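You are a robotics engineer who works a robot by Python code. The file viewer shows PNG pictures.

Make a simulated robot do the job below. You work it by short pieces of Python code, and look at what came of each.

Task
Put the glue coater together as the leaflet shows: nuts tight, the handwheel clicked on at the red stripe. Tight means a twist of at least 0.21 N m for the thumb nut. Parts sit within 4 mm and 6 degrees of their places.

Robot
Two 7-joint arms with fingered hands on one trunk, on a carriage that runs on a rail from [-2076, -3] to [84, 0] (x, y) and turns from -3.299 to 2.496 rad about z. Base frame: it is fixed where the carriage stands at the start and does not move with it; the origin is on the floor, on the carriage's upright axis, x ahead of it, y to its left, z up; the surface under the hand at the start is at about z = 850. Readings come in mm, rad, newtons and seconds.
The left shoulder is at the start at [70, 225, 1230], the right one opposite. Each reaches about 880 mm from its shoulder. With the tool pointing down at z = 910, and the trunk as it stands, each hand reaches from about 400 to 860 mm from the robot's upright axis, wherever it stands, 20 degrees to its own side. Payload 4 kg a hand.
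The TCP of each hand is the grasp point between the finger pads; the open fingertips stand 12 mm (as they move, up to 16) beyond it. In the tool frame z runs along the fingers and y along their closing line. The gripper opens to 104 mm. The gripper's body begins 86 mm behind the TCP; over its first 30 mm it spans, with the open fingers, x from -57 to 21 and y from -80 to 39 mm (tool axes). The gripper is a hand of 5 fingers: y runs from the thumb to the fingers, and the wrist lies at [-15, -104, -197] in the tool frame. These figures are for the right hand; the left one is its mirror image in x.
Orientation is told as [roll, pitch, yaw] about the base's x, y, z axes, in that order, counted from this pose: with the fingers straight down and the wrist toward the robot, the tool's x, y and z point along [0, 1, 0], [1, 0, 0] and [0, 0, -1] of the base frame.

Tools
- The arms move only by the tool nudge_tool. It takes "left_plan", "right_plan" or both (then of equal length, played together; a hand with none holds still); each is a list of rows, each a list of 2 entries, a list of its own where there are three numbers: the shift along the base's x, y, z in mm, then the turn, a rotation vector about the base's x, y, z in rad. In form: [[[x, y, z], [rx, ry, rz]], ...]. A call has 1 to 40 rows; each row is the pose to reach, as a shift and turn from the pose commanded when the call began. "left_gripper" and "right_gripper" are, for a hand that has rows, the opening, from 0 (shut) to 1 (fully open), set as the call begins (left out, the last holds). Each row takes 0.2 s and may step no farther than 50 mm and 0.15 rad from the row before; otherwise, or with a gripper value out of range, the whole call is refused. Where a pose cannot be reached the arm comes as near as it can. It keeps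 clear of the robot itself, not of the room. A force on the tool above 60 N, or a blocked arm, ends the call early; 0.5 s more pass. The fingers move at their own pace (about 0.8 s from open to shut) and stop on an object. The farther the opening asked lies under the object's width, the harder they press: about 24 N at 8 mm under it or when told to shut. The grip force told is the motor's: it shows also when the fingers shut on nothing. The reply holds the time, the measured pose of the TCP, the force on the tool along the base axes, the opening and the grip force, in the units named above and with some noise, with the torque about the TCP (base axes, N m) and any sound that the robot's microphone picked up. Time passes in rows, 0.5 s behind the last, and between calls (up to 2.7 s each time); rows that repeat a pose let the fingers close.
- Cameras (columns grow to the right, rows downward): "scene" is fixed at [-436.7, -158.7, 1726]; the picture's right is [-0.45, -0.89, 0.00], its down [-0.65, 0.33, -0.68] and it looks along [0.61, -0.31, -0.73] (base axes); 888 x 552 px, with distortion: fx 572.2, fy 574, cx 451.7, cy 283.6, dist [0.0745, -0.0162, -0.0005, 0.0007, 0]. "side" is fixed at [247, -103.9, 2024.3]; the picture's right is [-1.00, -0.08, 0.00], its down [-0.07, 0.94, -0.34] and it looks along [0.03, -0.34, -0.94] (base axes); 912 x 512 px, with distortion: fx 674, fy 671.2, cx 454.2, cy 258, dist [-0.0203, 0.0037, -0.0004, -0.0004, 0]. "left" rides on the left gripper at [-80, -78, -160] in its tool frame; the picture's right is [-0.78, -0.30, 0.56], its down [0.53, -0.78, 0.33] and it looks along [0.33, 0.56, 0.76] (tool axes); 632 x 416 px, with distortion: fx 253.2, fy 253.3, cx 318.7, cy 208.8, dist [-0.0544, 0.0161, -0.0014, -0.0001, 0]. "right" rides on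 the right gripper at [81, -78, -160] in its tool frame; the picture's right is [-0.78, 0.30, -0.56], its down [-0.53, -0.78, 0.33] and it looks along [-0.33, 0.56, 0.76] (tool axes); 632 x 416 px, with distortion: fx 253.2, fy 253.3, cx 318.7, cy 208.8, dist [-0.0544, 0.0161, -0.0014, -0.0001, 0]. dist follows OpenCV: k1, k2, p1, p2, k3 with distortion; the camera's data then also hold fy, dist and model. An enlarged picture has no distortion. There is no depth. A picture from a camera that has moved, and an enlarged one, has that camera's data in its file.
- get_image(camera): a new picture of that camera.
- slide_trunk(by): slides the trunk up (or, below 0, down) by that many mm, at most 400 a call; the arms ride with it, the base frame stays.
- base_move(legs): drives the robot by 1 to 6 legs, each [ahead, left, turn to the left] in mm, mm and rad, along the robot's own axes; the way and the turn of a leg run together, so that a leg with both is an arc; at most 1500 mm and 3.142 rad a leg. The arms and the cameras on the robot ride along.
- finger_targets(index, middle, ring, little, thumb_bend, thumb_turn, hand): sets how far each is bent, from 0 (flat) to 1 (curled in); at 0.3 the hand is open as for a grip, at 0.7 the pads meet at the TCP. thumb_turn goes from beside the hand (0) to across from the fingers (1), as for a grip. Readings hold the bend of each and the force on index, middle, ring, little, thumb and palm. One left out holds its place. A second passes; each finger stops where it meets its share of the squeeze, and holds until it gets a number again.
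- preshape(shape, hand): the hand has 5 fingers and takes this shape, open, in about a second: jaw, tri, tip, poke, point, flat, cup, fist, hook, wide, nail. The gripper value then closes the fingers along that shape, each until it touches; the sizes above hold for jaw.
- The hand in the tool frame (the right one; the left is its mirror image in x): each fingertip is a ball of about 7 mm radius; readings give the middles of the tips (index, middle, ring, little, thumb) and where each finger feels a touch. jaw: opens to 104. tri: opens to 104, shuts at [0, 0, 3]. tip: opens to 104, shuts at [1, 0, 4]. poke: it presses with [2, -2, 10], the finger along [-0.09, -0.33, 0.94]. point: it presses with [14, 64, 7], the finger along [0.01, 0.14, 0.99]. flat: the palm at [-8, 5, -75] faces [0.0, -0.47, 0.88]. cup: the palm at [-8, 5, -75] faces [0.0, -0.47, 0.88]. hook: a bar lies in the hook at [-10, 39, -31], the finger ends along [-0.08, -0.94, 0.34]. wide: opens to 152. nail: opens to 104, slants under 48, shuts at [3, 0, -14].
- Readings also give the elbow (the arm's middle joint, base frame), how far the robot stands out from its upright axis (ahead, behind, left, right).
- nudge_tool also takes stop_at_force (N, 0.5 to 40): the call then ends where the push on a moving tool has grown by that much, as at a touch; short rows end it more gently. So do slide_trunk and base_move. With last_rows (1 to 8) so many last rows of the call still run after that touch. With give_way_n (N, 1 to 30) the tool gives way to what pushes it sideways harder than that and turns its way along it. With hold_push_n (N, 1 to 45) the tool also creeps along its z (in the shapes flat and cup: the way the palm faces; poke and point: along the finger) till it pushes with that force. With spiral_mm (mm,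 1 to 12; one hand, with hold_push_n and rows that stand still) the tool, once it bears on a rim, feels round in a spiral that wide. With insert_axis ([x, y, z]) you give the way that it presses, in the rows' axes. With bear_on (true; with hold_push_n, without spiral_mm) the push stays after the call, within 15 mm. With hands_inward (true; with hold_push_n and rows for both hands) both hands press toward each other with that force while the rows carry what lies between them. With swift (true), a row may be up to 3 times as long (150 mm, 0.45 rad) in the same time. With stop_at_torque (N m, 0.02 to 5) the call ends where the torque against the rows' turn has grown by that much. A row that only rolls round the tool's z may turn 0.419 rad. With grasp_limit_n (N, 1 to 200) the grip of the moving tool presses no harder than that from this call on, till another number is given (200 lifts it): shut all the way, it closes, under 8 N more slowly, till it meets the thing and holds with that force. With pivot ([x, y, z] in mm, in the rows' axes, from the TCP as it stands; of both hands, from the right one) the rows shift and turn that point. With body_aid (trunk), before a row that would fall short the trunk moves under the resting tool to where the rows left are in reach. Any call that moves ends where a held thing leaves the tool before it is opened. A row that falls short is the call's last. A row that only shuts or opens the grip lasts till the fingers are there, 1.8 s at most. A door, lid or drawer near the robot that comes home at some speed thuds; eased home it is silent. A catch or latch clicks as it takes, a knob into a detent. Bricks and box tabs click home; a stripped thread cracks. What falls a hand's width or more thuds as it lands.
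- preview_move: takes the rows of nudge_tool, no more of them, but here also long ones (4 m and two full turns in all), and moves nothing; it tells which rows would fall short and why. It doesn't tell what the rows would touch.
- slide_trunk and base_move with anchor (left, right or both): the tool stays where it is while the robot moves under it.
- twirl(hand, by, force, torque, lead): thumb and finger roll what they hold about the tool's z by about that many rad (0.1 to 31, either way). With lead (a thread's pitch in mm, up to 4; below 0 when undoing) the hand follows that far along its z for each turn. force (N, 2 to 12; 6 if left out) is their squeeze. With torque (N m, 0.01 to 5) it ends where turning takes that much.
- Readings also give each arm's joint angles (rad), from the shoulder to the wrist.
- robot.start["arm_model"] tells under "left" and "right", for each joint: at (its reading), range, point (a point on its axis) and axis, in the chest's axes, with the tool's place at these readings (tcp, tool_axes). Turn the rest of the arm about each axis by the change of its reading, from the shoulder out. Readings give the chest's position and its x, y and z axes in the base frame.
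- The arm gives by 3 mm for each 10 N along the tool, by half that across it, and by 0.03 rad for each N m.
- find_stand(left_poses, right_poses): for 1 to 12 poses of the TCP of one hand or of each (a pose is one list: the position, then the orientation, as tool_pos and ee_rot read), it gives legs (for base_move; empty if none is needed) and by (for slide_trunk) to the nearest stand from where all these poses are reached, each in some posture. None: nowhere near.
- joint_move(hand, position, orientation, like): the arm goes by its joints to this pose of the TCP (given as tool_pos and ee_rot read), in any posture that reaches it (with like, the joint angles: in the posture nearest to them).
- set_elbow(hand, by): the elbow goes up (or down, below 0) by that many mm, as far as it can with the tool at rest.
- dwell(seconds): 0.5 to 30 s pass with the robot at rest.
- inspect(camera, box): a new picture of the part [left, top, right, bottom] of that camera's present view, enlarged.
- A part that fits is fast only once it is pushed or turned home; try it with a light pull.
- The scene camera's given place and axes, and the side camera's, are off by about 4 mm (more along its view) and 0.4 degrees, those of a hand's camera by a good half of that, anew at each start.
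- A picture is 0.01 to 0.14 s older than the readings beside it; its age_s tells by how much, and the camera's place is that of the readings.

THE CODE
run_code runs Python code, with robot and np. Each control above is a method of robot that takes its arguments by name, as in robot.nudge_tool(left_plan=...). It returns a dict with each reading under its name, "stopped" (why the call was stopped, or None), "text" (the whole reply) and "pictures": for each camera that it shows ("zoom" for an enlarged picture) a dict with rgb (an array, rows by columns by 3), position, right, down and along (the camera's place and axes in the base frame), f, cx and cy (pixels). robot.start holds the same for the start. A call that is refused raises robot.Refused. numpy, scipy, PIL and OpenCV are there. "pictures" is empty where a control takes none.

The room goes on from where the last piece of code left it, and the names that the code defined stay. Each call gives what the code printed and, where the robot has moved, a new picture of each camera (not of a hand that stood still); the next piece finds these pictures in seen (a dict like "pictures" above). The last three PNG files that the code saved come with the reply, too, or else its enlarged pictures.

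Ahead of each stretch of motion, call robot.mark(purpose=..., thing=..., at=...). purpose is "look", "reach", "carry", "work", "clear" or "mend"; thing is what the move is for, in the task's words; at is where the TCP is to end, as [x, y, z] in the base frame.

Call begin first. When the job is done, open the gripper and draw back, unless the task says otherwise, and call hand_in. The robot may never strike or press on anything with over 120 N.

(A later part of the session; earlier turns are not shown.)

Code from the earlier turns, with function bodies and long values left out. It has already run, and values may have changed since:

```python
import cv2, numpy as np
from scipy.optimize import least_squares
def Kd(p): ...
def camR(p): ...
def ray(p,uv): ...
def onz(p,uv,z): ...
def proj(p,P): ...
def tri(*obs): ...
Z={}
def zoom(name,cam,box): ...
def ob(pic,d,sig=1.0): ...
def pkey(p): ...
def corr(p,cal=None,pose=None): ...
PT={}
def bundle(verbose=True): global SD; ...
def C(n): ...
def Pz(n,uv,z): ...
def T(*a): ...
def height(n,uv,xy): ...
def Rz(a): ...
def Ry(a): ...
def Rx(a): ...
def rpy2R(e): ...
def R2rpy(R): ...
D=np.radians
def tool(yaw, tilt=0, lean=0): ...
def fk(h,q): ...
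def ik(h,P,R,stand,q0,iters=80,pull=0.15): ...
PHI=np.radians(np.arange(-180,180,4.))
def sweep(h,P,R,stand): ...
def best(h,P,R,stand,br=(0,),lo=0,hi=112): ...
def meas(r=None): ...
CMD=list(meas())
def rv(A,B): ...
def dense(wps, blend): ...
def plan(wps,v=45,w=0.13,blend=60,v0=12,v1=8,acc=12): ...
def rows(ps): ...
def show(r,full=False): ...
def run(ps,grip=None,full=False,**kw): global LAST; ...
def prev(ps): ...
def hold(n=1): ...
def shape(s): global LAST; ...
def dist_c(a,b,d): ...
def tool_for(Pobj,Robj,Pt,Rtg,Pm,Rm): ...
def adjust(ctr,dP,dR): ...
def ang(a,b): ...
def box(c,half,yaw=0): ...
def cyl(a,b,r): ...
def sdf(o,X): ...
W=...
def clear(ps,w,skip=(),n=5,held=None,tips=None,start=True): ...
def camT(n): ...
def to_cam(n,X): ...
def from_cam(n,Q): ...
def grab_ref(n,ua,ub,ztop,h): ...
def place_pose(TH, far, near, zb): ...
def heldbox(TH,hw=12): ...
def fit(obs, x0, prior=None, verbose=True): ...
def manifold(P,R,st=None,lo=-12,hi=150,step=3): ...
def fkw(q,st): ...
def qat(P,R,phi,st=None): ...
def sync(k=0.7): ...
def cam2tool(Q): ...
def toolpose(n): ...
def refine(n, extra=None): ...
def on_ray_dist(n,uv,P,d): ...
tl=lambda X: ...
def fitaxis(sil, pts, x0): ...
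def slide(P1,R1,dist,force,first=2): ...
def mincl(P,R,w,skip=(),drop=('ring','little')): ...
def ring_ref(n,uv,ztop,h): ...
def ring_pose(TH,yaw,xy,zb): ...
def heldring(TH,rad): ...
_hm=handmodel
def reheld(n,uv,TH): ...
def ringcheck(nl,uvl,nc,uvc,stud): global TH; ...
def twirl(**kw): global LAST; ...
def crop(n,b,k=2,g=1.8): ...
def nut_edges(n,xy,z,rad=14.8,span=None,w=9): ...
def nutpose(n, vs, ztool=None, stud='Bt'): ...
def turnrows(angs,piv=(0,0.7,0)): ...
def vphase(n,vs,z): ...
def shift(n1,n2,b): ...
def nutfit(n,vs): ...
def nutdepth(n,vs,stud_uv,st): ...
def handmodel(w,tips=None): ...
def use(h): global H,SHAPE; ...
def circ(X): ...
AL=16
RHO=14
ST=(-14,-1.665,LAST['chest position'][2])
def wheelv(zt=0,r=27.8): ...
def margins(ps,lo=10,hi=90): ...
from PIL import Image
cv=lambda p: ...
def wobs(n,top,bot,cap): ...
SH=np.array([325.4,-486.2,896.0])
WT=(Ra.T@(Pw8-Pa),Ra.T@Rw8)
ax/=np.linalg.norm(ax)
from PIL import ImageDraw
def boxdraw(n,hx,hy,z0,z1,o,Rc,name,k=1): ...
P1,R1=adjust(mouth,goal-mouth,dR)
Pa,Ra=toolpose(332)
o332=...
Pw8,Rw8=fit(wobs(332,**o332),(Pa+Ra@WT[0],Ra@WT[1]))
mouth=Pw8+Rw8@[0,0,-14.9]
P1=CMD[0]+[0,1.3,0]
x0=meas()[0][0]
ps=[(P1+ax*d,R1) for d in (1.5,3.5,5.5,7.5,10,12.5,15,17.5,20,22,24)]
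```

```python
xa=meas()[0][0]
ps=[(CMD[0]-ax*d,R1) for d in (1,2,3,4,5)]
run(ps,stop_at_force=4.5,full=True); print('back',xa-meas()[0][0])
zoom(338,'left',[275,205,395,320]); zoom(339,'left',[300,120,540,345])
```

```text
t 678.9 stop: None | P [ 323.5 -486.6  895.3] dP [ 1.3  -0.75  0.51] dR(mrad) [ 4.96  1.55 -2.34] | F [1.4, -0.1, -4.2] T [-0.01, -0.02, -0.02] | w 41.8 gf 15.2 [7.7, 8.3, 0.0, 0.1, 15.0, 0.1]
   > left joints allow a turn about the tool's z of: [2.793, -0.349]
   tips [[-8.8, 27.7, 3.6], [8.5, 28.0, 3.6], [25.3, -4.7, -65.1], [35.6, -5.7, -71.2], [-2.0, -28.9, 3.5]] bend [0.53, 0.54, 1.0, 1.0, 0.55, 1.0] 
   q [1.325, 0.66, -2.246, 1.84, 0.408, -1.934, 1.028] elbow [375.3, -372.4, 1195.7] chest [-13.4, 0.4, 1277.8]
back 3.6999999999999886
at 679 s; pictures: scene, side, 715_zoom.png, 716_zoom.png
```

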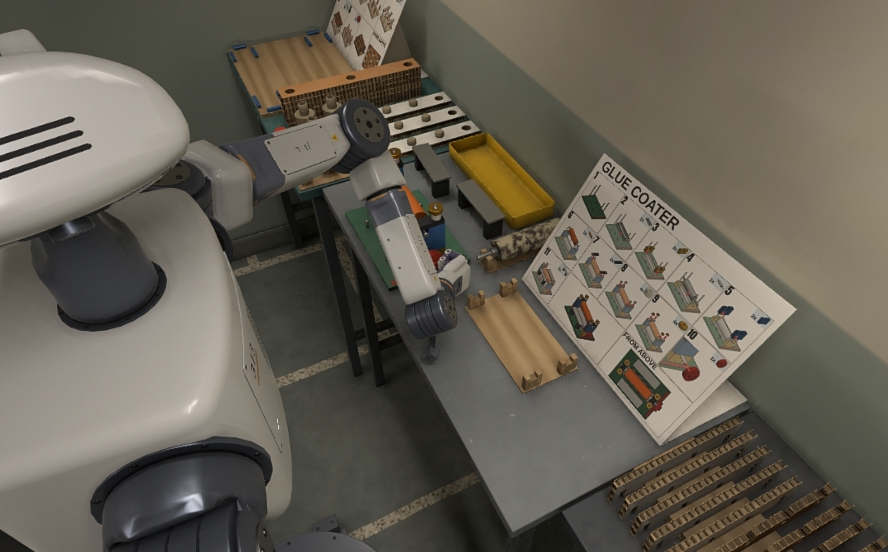

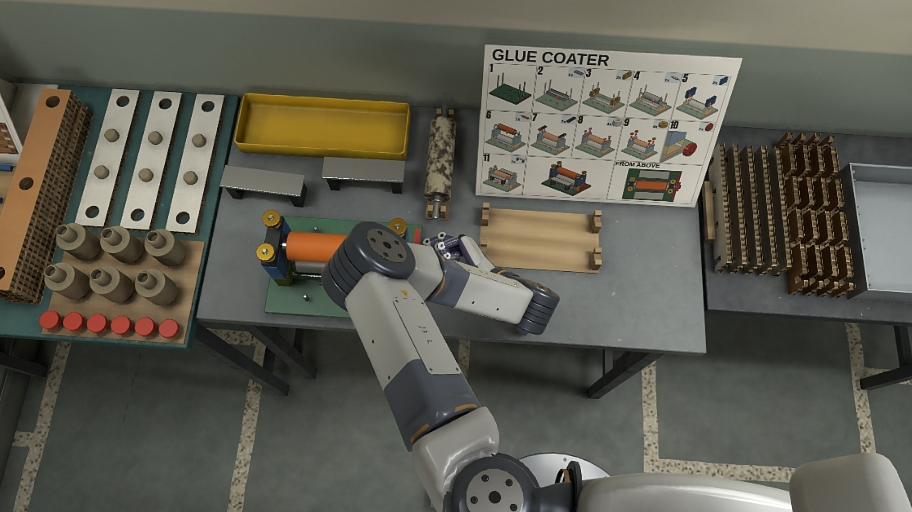

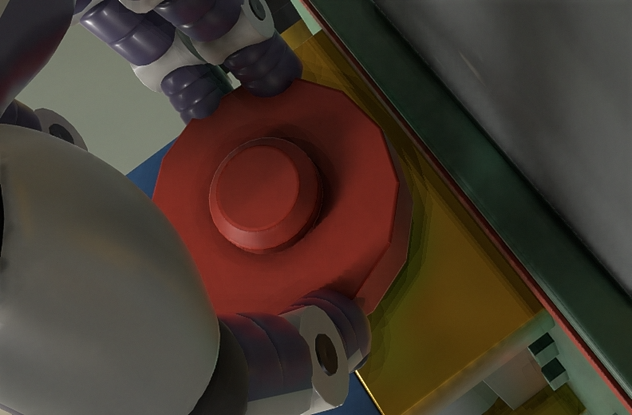

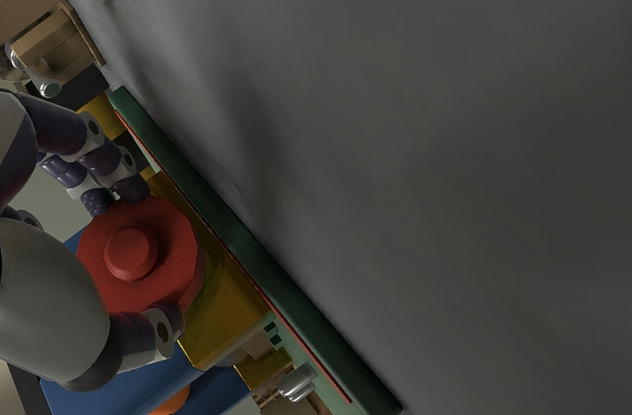

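```python
zoom(340,'side',[255,235,300,290]); zoom(341,'scene',[420,240,460,280])
Image.fromarray(np.vstack([np.hstack([crop(n,(95,70,175,200),4),crop(n,(170,290,310,420),4)[:504] if False else cv2.copyMakeBorder(crop(n,(170,286,310,416),4),0,0,0,0,cv2.BORDER_CONSTANT)]) for n in (337,339)])).save('a.png')
for n in (337,339): print(proj(C(n),[PT['cD'],PT['yD0'],PT['yC0'],PT['yC1']]).round(1).tolist(),toolpose(n)[0])
Image.fromarray(np.hstack([crop(323,(110,150,310,380),2),cv2.resize(crop(340,(200,0,650,514),1),(400,460))])).save('b.png')
```

```text
Traceback (most recent call last):
  File "code256", line 2, in <module>
    Image.fromarray(np.vstack([np.hstack([crop(n,(95,70,175,200),4),crop(n,(170,290,310,420),4)[:504] if False else cv2.copyMakeBorder(crop(n,(170,286,310,416),4),0,0,0,0,cv2.BORDER_CONSTANT)]) for n in (337,339)])).save('a.png')
                               ~~~~~~~~~^^^^^^^^^^^^^^^^^^^^^^^^^^^^^^^^^^^^^^^^^^^^^^^^^^^^^^^^^^^^^^^^^^^^^^^^^^^^^^^^^^^^^^^^^^^^^^^^^^^^^^^^^^^^^^^^^^^^^^^^^^^^^^^^^^^^^^^^^^^^^^^^^^^^^^^^^
ValueError: all the input array dimensions except for the concatenation axis must match exactly, but along dimension 0, the array at index 0 has size 520 and the array at index 1 has size 516
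at 679 s; pictures: 718_zoom.png, 719_zoom.png
```

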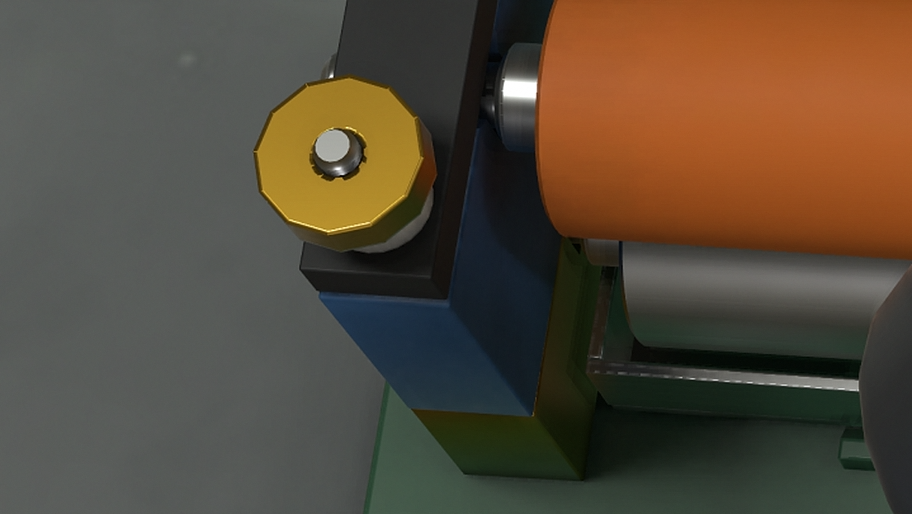

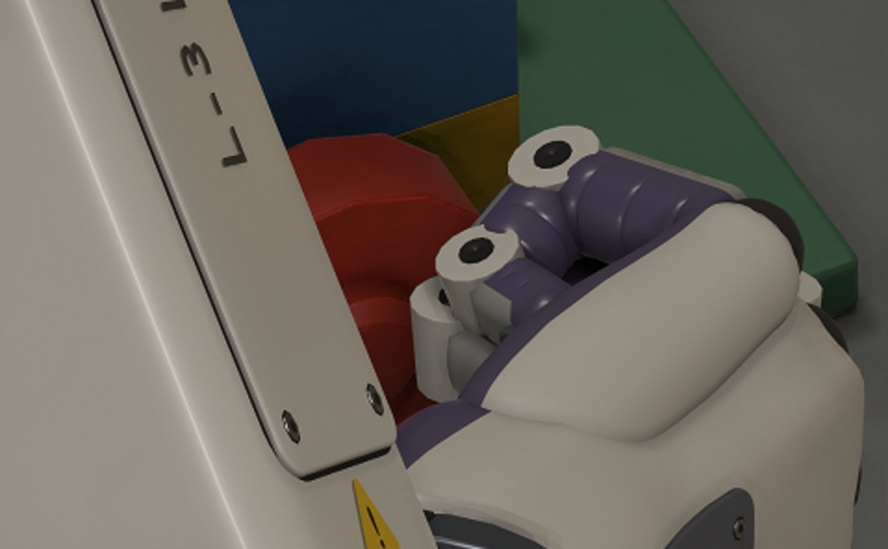

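```python
print('roller end before',Pz(323,(262,252),917),Pz(323,(267,292),900)); print('now',Pz(340,(620,245),917),Pz(340,(633,341),900))
print('block ref',Pz(323,(247,355),862.3),Pz(340,(583,480),862.3))
Image.fromarray(np.vstack([np.hstack([crop(n,(95,70,175,195),4),crop(n,(170,290,310,415),4)]) for n in (337,339)])).save('a.png')
for n in (337,339): print(proj(C(n),[PT['cD'],PT['yD0'],PT['yC0'],PT['yC1']]).round(1).tolist(),toolpose(n)[0])
Image.fromarray(np.hstack([crop(323,(200,200,320,380),3),cv2.resize(crop(340,(470,130,750,514),1),(394,540))])).save('b.png')
for uv in [(385,134),(441,155)]:
    o_,v_=ray(C(341),uv); s=least_squares(lambda t: np.linalg.norm((o_+v_*t[0]-SH)[1:])-27.8,[1100]); print('rim',o_+v_*s.x[0])
```

```text
roller end before [ 547.16 -470.61  917.  ] [ 546.84 -458.23  900.  ]
now [ 546.98 -470.81  917.  ] [ 546.19 -457.43  900.  ]
block ref [ 561.28 -440.31  862.3 ] [ 561.63 -440.26  862.3 ]
[[104.3, 95.9], [159.2, 167.7], [272.0, 307.8], [190.7, 368.7]] [ 326.1  -485.37  894.95]
[[109.4, 99.5], [164.2, 171.2], [276.8, 311.3], [196.2, 371.4]] [ 322.79 -486.9   895.92]
rim [ 338.01 -500.07  920.1 ]
rim [ 338.27 -509.19  911.63]
at 679 s; pictures: a.png, b.png
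```

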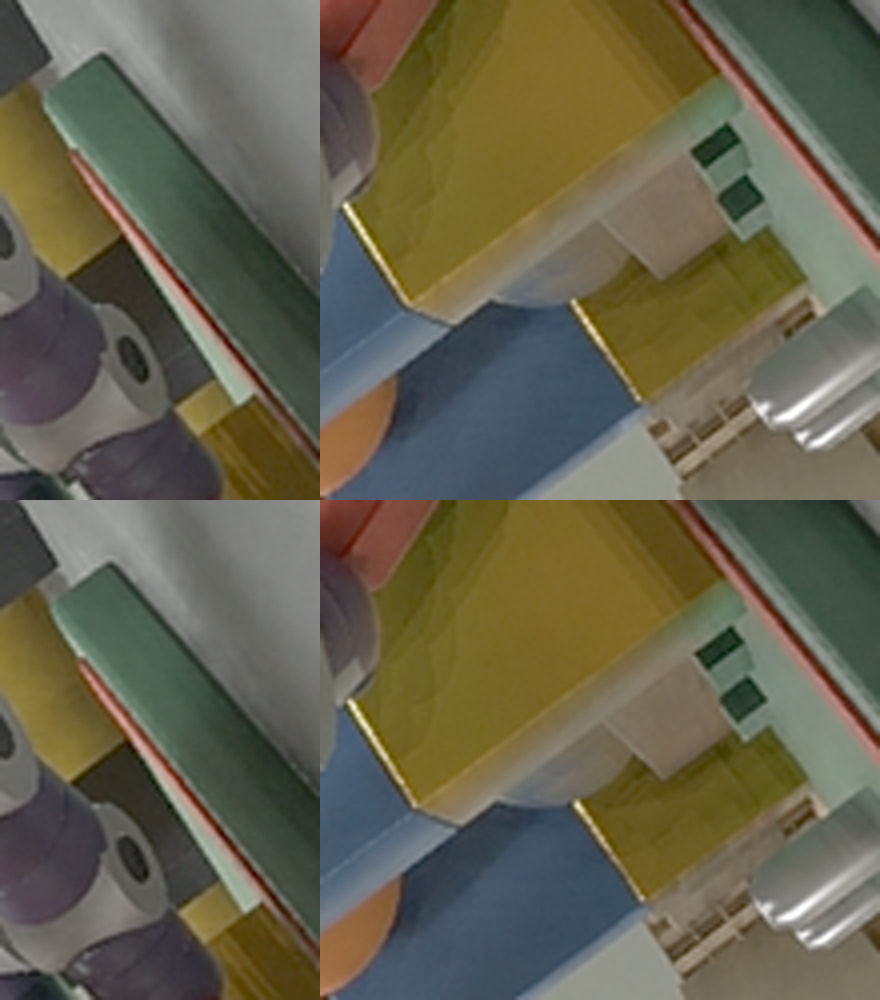

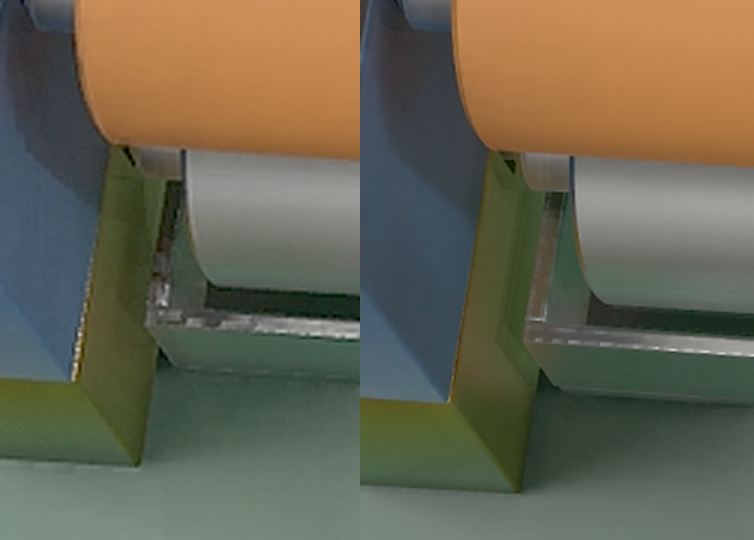

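```python
xa=meas()[0][0]
ps=[(CMD[0]-ax*d+[0,0,-min(1.6,d*0.8)],R1) for d in (1,2,3,4,5)]
run(ps,stop_at_force=5,full=True); print('back',xa-meas()[0][0])
zoom(342,'left',[275,205,395,320]); zoom(343,'scene',[420,240,460,280]); zoom(344,'side',[255,235,300,290])
for n in (341,343,340,344): pass
```

```text
(resync; short of aim by [-6.4  -0.21 -0.72] )
t 680.1 stop: stopped in row 4 (left hand): the force on the tool changed by as much as was asked; the commanded pose now lies on the row's line, as far along as the tool got | P [ 323.6 -485.7  893.9] dP [0. 0. 0.] dR(mrad) [ 2.99 -3.33 -1.48] | F [1.0, 0.9, -0.3] T [0.0, 0.0, 0.01] | w 40.9 gf 14.6 [6.4, 8.3, 0.1, 0.1, 14.8, 0.1]
   > left joints allow a turn about the tool's z of: [2.793, -0.349]
   > stopped in row 4 (left hand): the force on the tool changed by as much as was asked; the commanded pose now lies on the row's line, as far along as the tool got
   tips [[-8.8, 27.7, 3.6], [8.5, 29.2, 4.6], [25.3, -4.7, -65.1], [35.6, -5.7, -71.2], [2.1, -28.8, 3.5]] bend [0.54, 0.54, 1.0, 1.0, 0.55, 1.0] 
   q [1.318, 0.656, -2.244, 1.831, 0.405, -1.937, 1.028] elbow [374.0, -374.6, 1194.3] chest [-13.9, 0.8, 1277.8]
back -0.10000000000002274
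at 680 s; pictures: scene, side, 721_zoom.png, 722_zoom.png, 723_zoom.png
```

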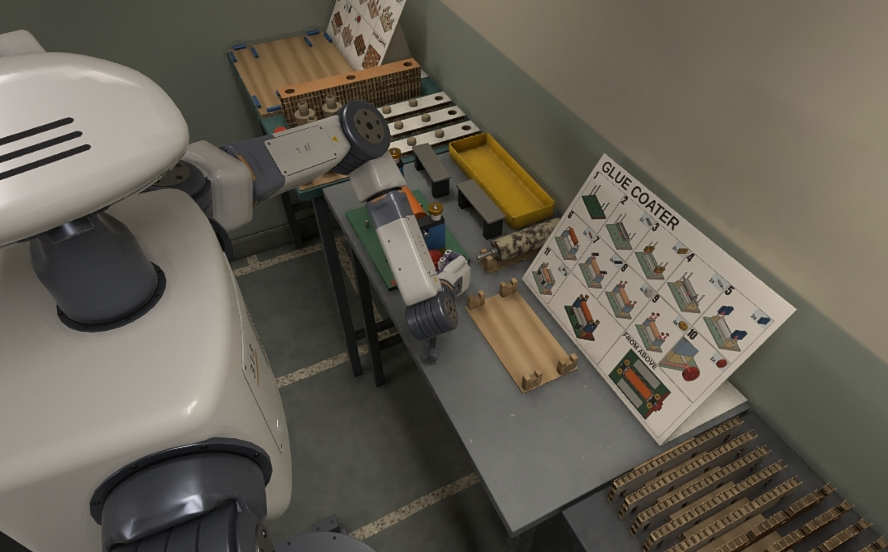

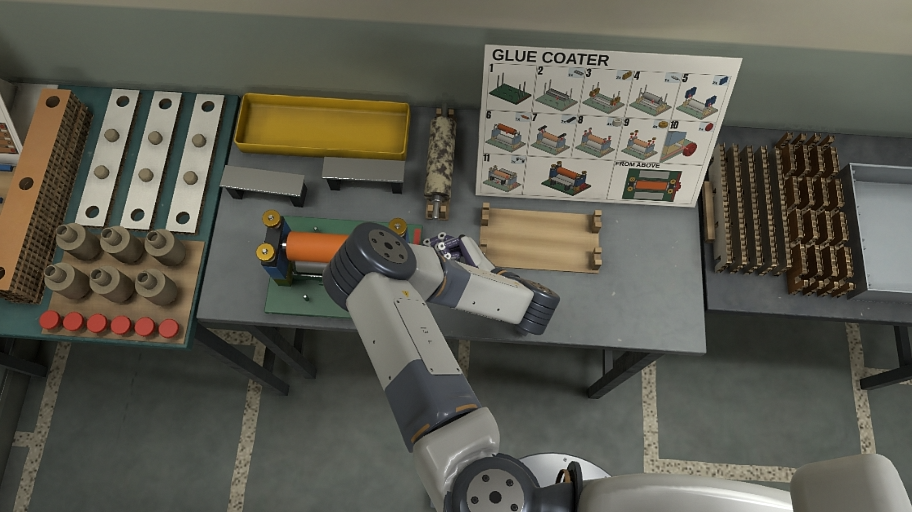

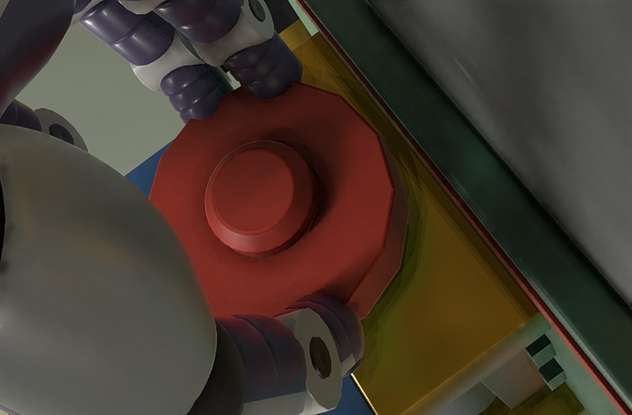

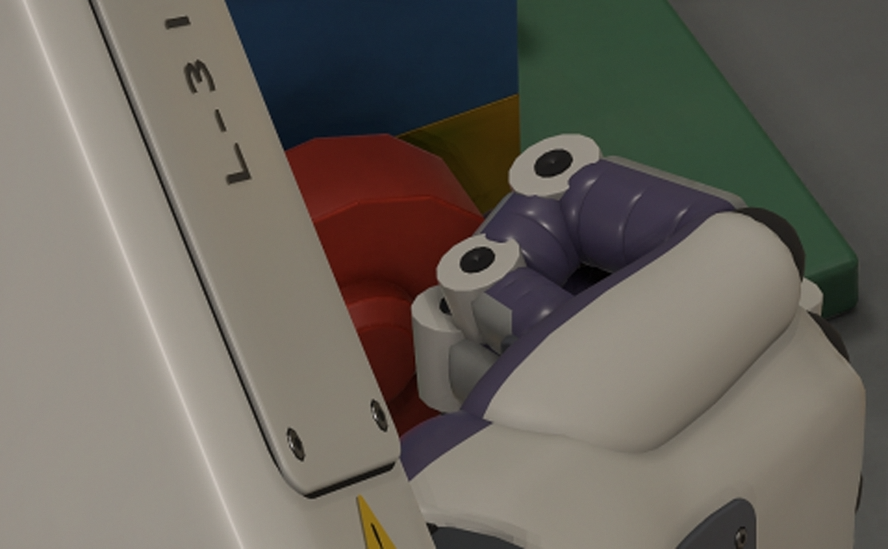

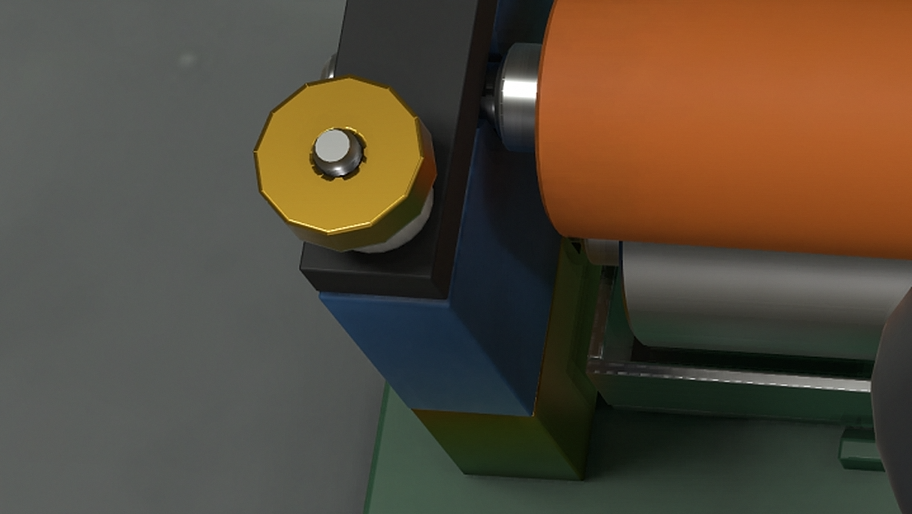

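```python
W['hw']=('c',np.array([324.5,-486.2,896.]),np.array([339.5,-486.2,896.]),27.9); W['hwcap']=('c',np.array([317.5,-486.2,896.]),np.array([324.5,-486.2,896.]),12)
zoom(345,'side',[215,150,415,215]); zoom(346,'scene',[400,135,515,245]); zoom(347,'side',[482,160,530,198])
```

```text
at 680 s; pictures: 725_zoom.png, 726_zoom.png, 727_zoom.png
```

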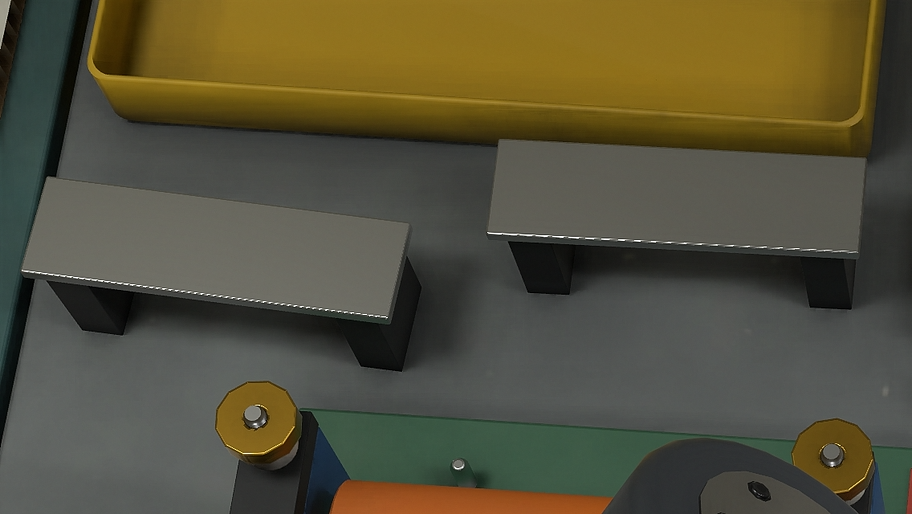

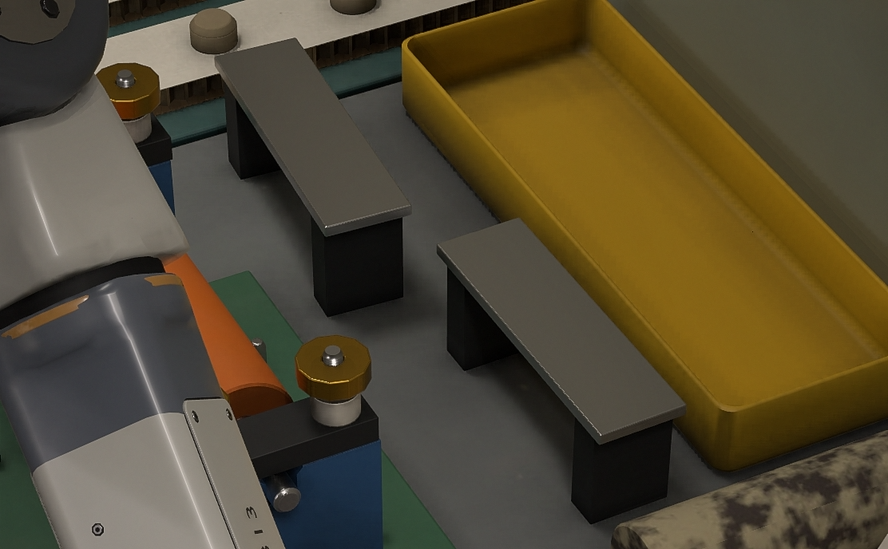

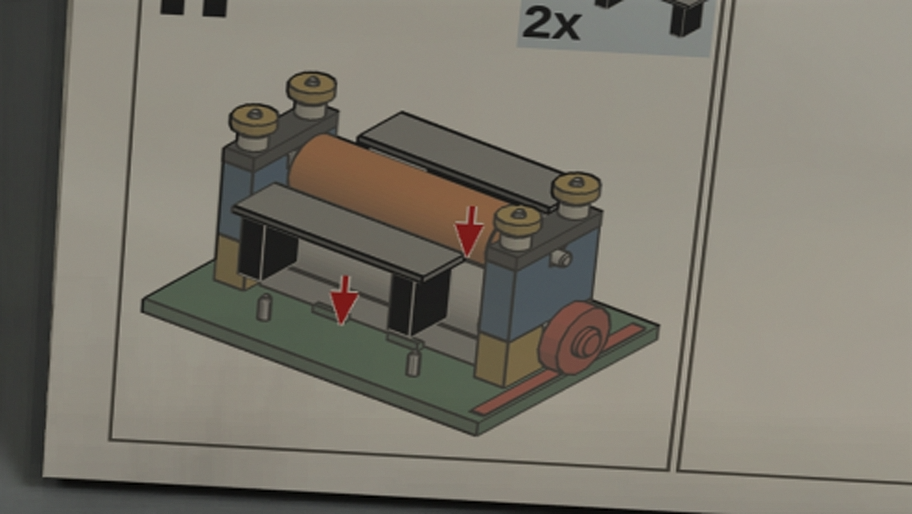

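```python
zoom(348,'scene',[450,172,512,244]); zoom(349,'scene',[408,138,462,202]); zoom(350,'side',[318,152,412,198])
```

```text
at 680 s; pictures: 728_zoom.png, 729_zoom.png, 730_zoom.png
```

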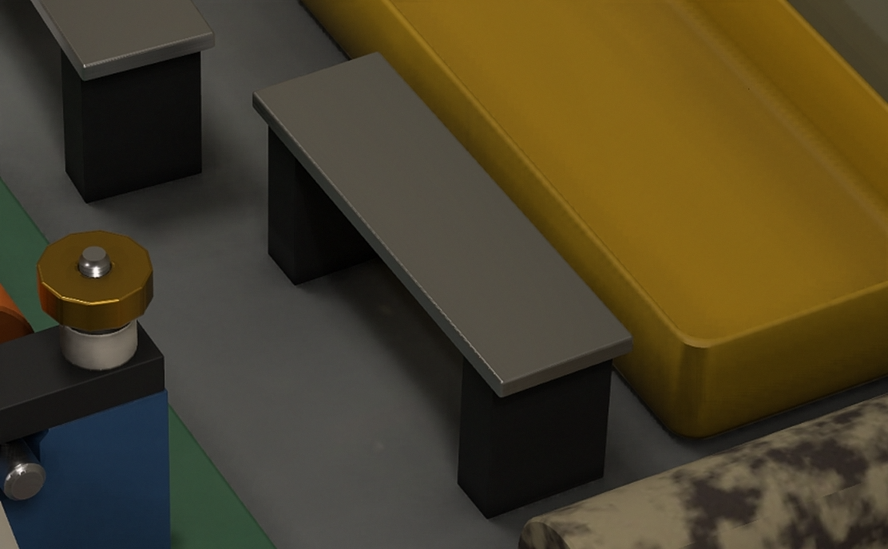

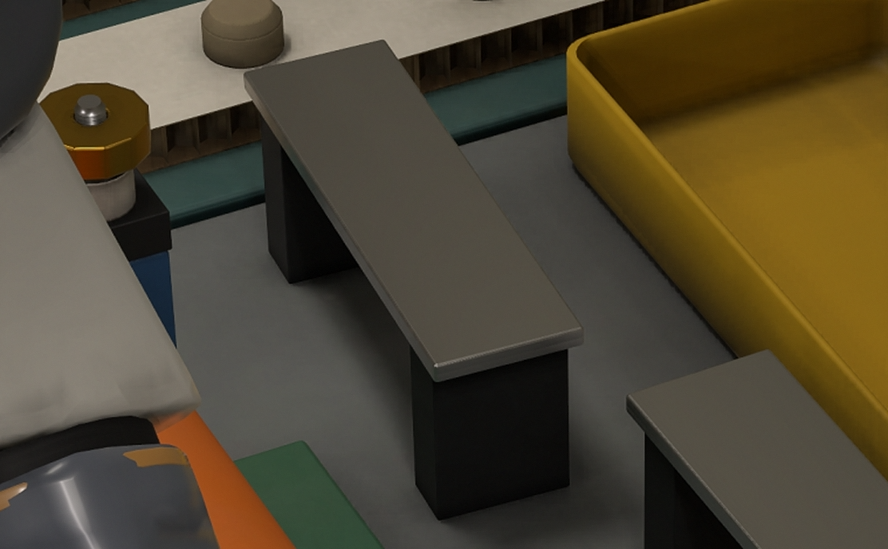

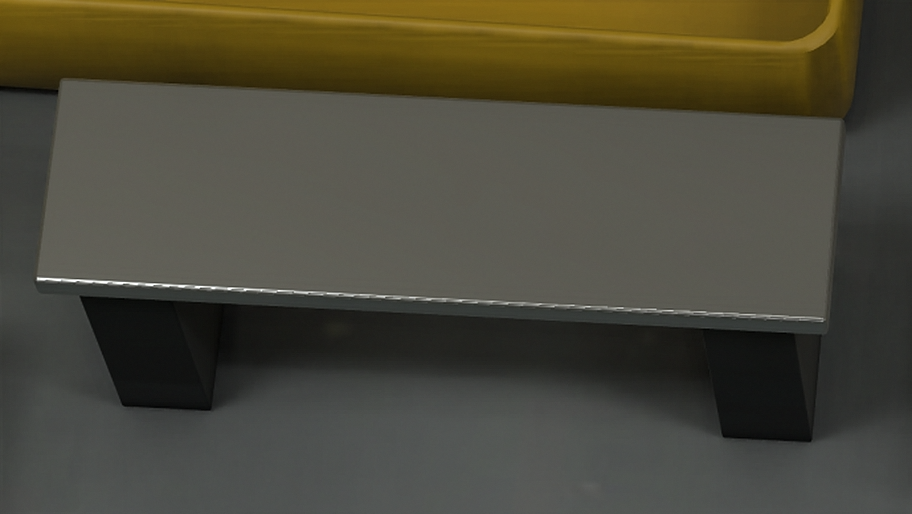

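```python
print('T2 top'); 
for a,b in [((253,93),(37,278)),((380,52),(62,79)),((632,337),(844,119)),((502,385),(826,320))]: print(T((348,a),(350,b)))
print('T2 legs'); 
for uv in [(459,482),(488,517),(604,477),(268,254),(294,283)]: print(Pz(348,uv,850.3))
for uv in [(121,405),(211,409),(722,437),(811,441)]: print(' side',Pz(350,uv,850.3))
print('edge',height(348,(502,397),PT['T2d']),height(348,(502,385),PT['T2d']),height(348,(632,349),PT['T2c']),height(348,(632,337),PT['T2c']))
print('T1 top')
for a,b in [((244,71),(22,269)),((385,40),(47,177)),((582,327),(410,224)),((436,367),(390,318))]: print(T((349,a),(345,b)))
print('T1 legs')
for uv in [(416,486),(440,519),(569,485),(268,252),(290,283)]: print(Pz(349,uv,850.3))
print('yellow',Pz(348,(690,437),850.3),height(348,(700,347),Pz(348,(690,437),850.3)),Pz(349,(575,170),850.3))
```

```text
T2 top
(array([ 524.79, -640.63,  909.3 ]), [0.1, 0.1])
(array([ 525.95, -684.13,  908.72]), [0.5, 0.5])
(array([ 374.8 , -685.74,  909.55]), [0.1, 0.1])
(array([ 374.23, -643.29,  908.64]), [0.0, 0.0])
T2 legs
[ 399.61 -645.62  850.3 ]
[ 382.44 -645.94  850.3 ]
[ 382.26 -684.92  850.3 ]
[ 518.94 -642.84  850.3 ]
[ 502.8  -643.68  850.3 ]
 side [ 518.94 -642.58  850.3 ]
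 side [ 500.98 -643.02  850.3 ]
 side [ 399.   -644.37  850.3 ]
 side [ 381.28 -644.79  850.3 ]
edge (np.float64(904.8742476200625), np.float64(0.48534526101670994)) (np.float64(909.3262119477373), np.float64(0.29874153048570945)) (np.float64(905.4058639838468), np.float64(0.6434163917559612)) (np.float64(909.8428726481391), np.float64(0.3615678419528226))
T1 top
(array([ 709.11, -609.89,  910.82]), [0.2, 0.2])
(array([ 707.61, -653.28,  908.81]), [0.4, 0.4])
(array([ 556.53, -642.39,  910.08]), [0.4, 0.4])
(array([ 558.42, -599.83,  910.11]), [0.1, 0.1])
T1 legs
[ 584.07 -603.91  850.3 ]
[ 567.72 -603.67  850.3 ]
[ 565.07 -642.55  850.3 ]
[ 704.25 -611.65  850.3 ]
[ 687.27 -611.21  850.3 ]
yellow [ 386.1  -716.62  850.3 ] (np.float64(885.4083149165368), np.float64(0.3520645153889357)) [ 700.49 -711.4   850.3 ]
at 680 s; pictures: none, as the robot has not moved
```

```python
def drawhand(n,P,R,w,name,k=1,tips=None):
    S,N=_hm(w,tips); im=Image.fromarray(crop(n,(0,0,Z[n]['rgb'].shape[1],Z[n]['rgb'].shape[0]),k)); d=ImageDraw.Draw(im); c=C(n)
    for i in range(len(S)):
        if i%5 in (0,4) and N[i].startswith(('index','middle','thumb')):
            X=P+R@S[i,:3]; uv=proj(c,X)[0]*k; r=S[i,3]*c['f']/((X-c['position'])@c['along'])*k
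            d.ellipse([uv[0]-r,uv[1]-r,uv[0]+r,uv[1]+r],outline={'i':(255,255,0),'m':(0,255,0),'t':(0,255,255)}[N[i][0]])
    im.save(name)
Pq,Rq=toolpose(332); drawhand(334,Pq,Rq,47,'a.png')
zoom(351,'left',[215,150,385,350]); Pq,Rq=toolpose(351); drawhand(351,Pq,Rq,43,'b.png',k=2)
zoom(352,'side',[415,222,485,275]); drawhand(352,Pq,Rq,43,'c.png')
```

```text
at 680 s; pictures: a.png, b.png, c.png
```

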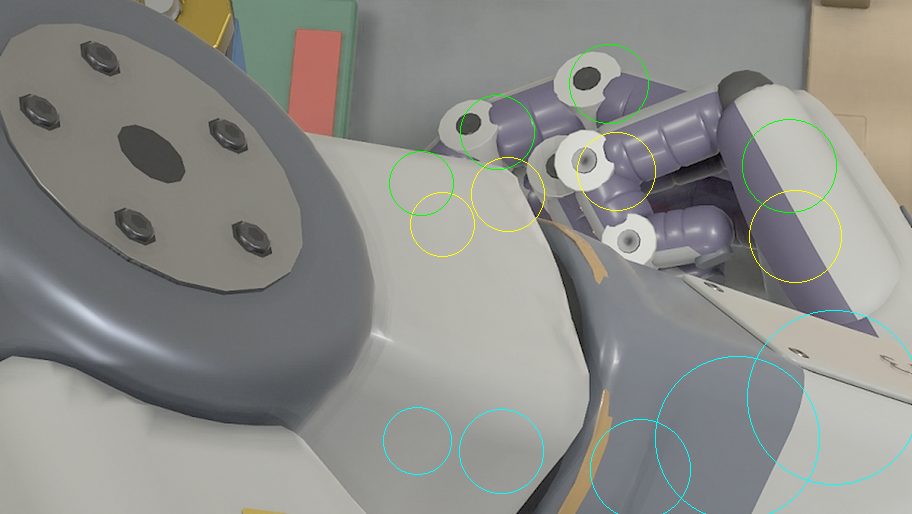

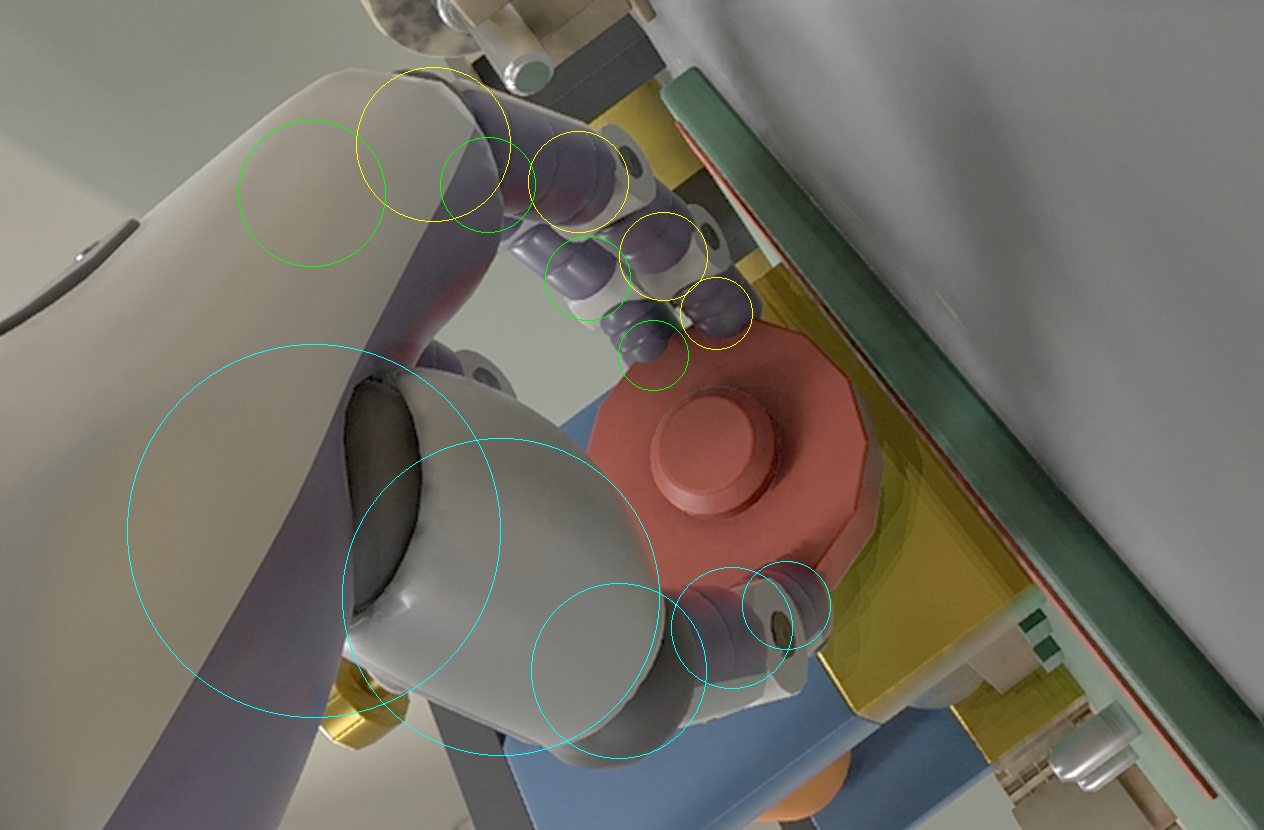

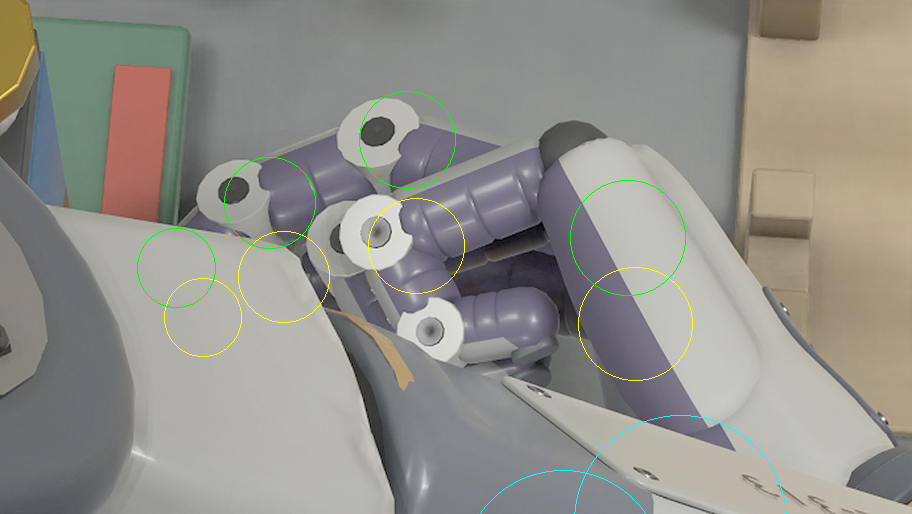

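```python
def tableW(name,c,yaw,zb):
    R=Rz(D(yaw)); c=np.array(c[:2],float)
    W[name]=('b',np.r_[c,zb+56.5],np.array([75,21.5,2.5]),R)
    for s,n in((1,'+'),(-1,'-')): W[name+n]=('b',np.r_[c,zb+27]+R@[60*s,0,0],np.array([9,19.5,27.]),R)
T1c=np.mean([PT['T1'+k] for k in 'abcd'],0); d=PT['T1a']+PT['T1b']-PT['T1c']-PT['T1d']; T1y=np.degrees(np.arctan2(d[1],d[0]))
T2c=np.mean([PT['T2'+k] for k in 'abcd'],0); d=PT['T2a']+PT['T2b']-PT['T2c']-PT['T2d']; T2y=np.degrees(np.arctan2(d[1],d[0]))
print(T1c,T1y,T2c,T2y); tableW('T1',T1c,T1y,850.3); tableW('T2',T2c,T2y,850.3)
W['yellow']=('b',np.array([545,-768,868.]),np.array([162,56,18.]),np.eye(3))
LE=-4.5
Rg=tool(-90+T1y,0,LE); Pg=np.r_[T1c[:2],906.8]-Rg@np.array([0,-13.5,3.3]); print(Pg)
p0=CMD[0].copy(); Rn=CMD[1].copy()
up=np.array([-0.25,0.2,0.95])
wp=[(p0+up*48,Rn,25),((305,-500,1030),Rx(D(5))@tool(-92,48),60),((470,-610,1040),tool(-95,12,-2),90),(Pg+[-10,0,85],Rg,40),(Pg+[0,0,38],Rg)]
ps=hold(3)+plan(wp,v=42,w=0.12,v0=10); prev(ps); clear(ps,68,n=8)
print(margins(ps,lo=0,hi=125))
for phi in (60,80,100,120):
    q,m,el=sweep('left',Pg,Rg,ST); i=np.argmin(abs(np.degrees(PHI)-phi)); print(phi,q[0,i],m[0,i].min().round(2))
```

```text
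[ 633.07 -626.38  909.1 ] -3.972993663764665 [ 449.64 -663.    909.09] 0.7352668825040336
[ 632.12 -640.06  909.03]
21 rows: every row is in reach
clearance: bench -3.5 cambox r1 | hw -0.3 index2 r5 | post219-531 7.6 palm0 r1 | base 8.7 index2 r1 | hwcap 13.7 index2 r5 | y1 14.8 middle2 r1 | b2 17.4 middle2 r4 | studD 19.6 thumb3 r12
[(0.57, 2, 12), (0.57, 2, 12), (0.52, 2, 8), (0.42, 4, 4), (0.32, 4, 0), (0.38, 4, 88), (0.6, 4, 72), (0.93, 4, 80), (1.13, 4, 92), (0.55, 4, 0), (0.31, 4, 0)]
Traceback (most recent call last):
  File "code263", line 17, in <module>
    q,m,el=sweep('left',Pg,Rg,ST); i=np.argmin(abs(np.degrees(PHI)-phi)); print(phi,q[0,i],m[0,i].min().round(2))
    ^^^^^^
TypeError: cannot unpack non-iterable NoneType object
at 680 s; pictures: scene, side
```

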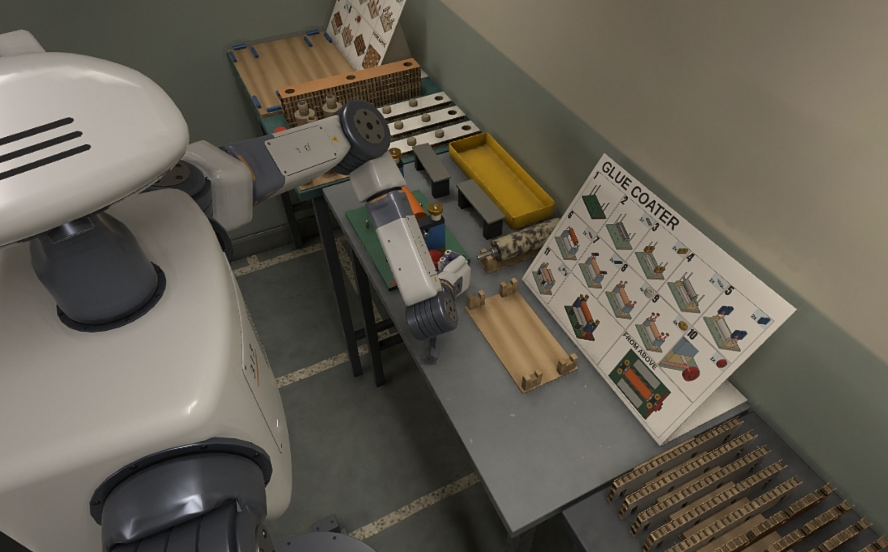

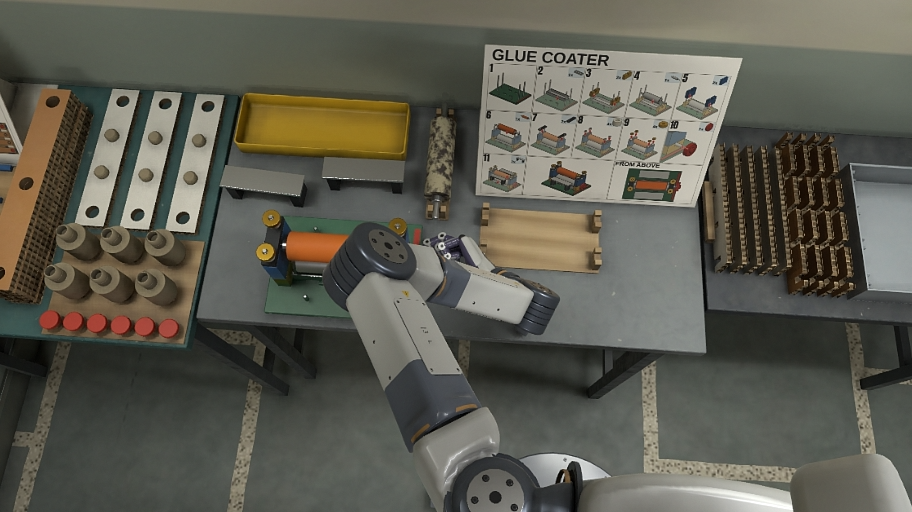

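```python
Rg=tool(-90+T2y,0,LE); Pg=np.r_[T2c[:2],906.8]-Rg@np.array([0,-13.5,3.3]); print(Pg)
up=np.array([-0.3,0.08,0.95])
wp=[(p0+up*48,Rn,25),((310,-545,1000),Rx(D(5))@tool(-92,50),60),((410,-665,1005),tool(-92,12,-3),60),(Pg+[0,0,36],Rg)]
ps=hold(3)+plan(wp,v=42,w=0.12,v0=10); prev(ps); clear(ps,70,n=8)
print(margins(ps,lo=60,hi=125))
for P,R in ((Pg,Rg),(np.array([469,-564,921]),tool(-90,0,LE))):
  for phi in (60,80,100,120):
    q,m,el=sweep('left',P,R,ST); i=np.argmin(abs(np.degrees(PHI)-phi)); print(phi,q[0,i],m[0,i].min().round(2))
Rg1=tool(-90+T1y,0,5); Pg1=np.r_[T1c[:2],906.8]-Rg1@np.array([0,13.5,3.3]); print(Pg1,best('left',Pg1,Rg1,ST))
```

```text
[ 449.81 -676.72  909.03]
18 rows: every row is in reach
clearance: bench -3.5 cambox r1 | hw 3.2 index2 r5 | post219-531 7.6 palm0 r1 | n4 8.2 thumb3 r11 | base 8.5 index2 r1 | sp3 14.4 thumb3 r11 | y1 14.8 middle2 r1 | p2 17.6 thumb3 r11
[(0.13, 6, 124), (0.13, 6, 124), (0.09, 6, 124), (0.2, 6, 119), (0.36, 6, 112), (0.59, 3, 104), (0.79, 4, 92), (1.05, 4, 92), (1.17, 4, 92)]
60 [ 0.68  0.89 -0.49  1.09  0.97 -1.02  0.01] 0.99
80 [ 0.89  1.02 -0.96  1.09  1.21 -0.86  0.12] 1.06
100 [ 1.22  1.08 -1.56  1.09  1.46 -0.67  0.18] 1.01
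120 [ 1.56  1.03 -2.16  1.09  1.76 -0.49  0.17] 0.41
60 [ 0.1   0.99  0.05  1.55  0.95 -1.13  0.05] 0.87
80 [ 0.15  1.22 -0.26  1.55  1.12 -0.92  0.2 ] 0.97
100 [ 0.75  1.41 -1.1   1.55  1.27 -0.68  0.33] 0.97
120 [ 2.    1.34 -2.58  1.55  1.43 -0.44  0.43] -0.02
[ 634.02 -612.68  908.91] (np.float64(0.6680524447093927), np.int64(4), np.float64(0.0))
at 680 s; pictures: scene, side
```

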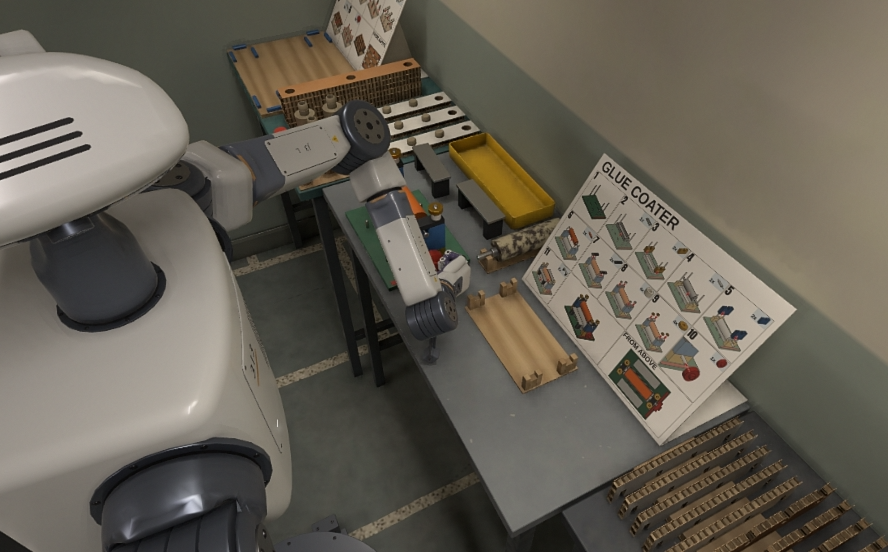

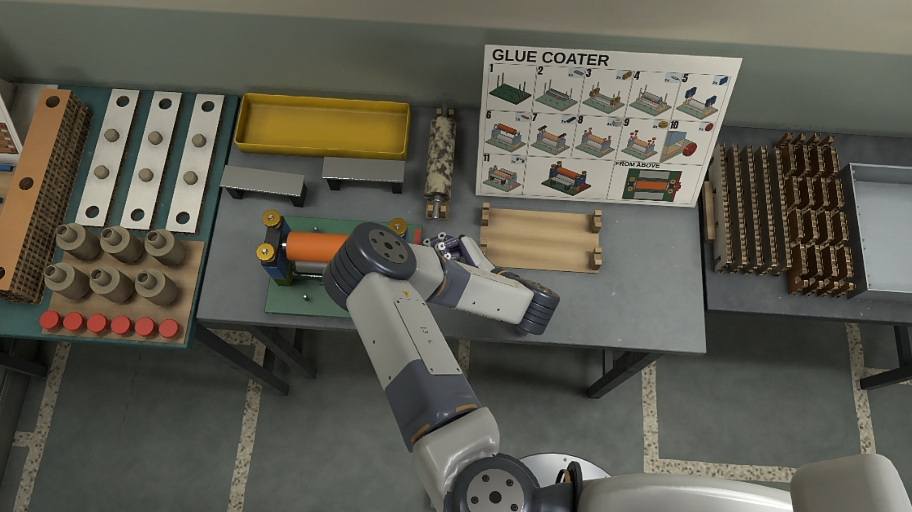

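```python
Rn2=Rx(D(RHO-1))@tool(-90,90-AL-3)
robot.mark(purpose='clear',thing='handwheel',at=[float(a) for a in p0+up*45])
r=run(hold(3)+plan([(p0+up*45,Rn2)],v=22,v0=10,v1=18),grip=0.68)
robot.mark(purpose='reach',thing='grey table',at=[float(a) for a in Pg])
if not r['stopped']:
    ps=plan([((300,-562,1000),Rx(D(5))@tool(-92,50),60),((405,-668,1005),tool(-92,12,-3),60),(Pg+[0,0,36],Rg)],v=42,w=0.12,v0=20)
    clear(ps,70,n=4); run(ps,full=True)
    zoom(353,'left',[215,150,385,350]); zoom(354,'scene',[410,235,460,285]); zoom(355,'left',[200,120,460,360])
```

```text
t 682.6 stop: None | P [ 310.4 -481.4  936.1] dP [ 0.3   0.7  -0.55] dR(mrad) [ 0.11  0.18 -5.16] | F [-0.2, 0.0, -0.2] T [-0.02, -0.01, -0.04] | w 72.2 gf 0.0 [0.0, 0.1, 0.0, 0.0, 0.0, 0.0]
   > left joints allow a turn about the tool's z of: [2.967, -0.349]
clearance: hw 11.5 index2 r1 | n4 21.7 thumb3 r6 | hwcap 22.6 index2 r1 | p2 26.0 thumb3 r6
t 685.6 stop: None | P [ 447.2 -678.3  948.1] dP [-2.61 -1.58  3.07] dR(mrad) [-1.46 -7.   -4.58] | F [-0.6, -1.7, 0.6] T [-0.01, 0.0, 0.02] | w 72.2 gf 0.2 [0.0, 0.0, 0.0, 0.1, 0.1, 0.1]
   > left joints allow a turn about the tool's z of: [0.873, -1.92]
   tips [[-8.5, 42.1, 4.2], [9.1, 42.7, 4.0], [25.1, -7.2, -54.7], [36.6, -7.6, -62.3], [0.4, -43.4, 1.9]] bend [0.43, 0.43, 0.95, 0.96, 0.42, 0.99] 
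   q [1.436, 1.11, -1.778, 1.159, 1.518, -0.688, 0.22] elbow [482.9, -283.4, 1250.7] chest [-14.0, 0.0, 1279.2]
at 686 s; pictures: scene, left, side, 739_zoom.png, 740_zoom.png, 741_zoom.png
```

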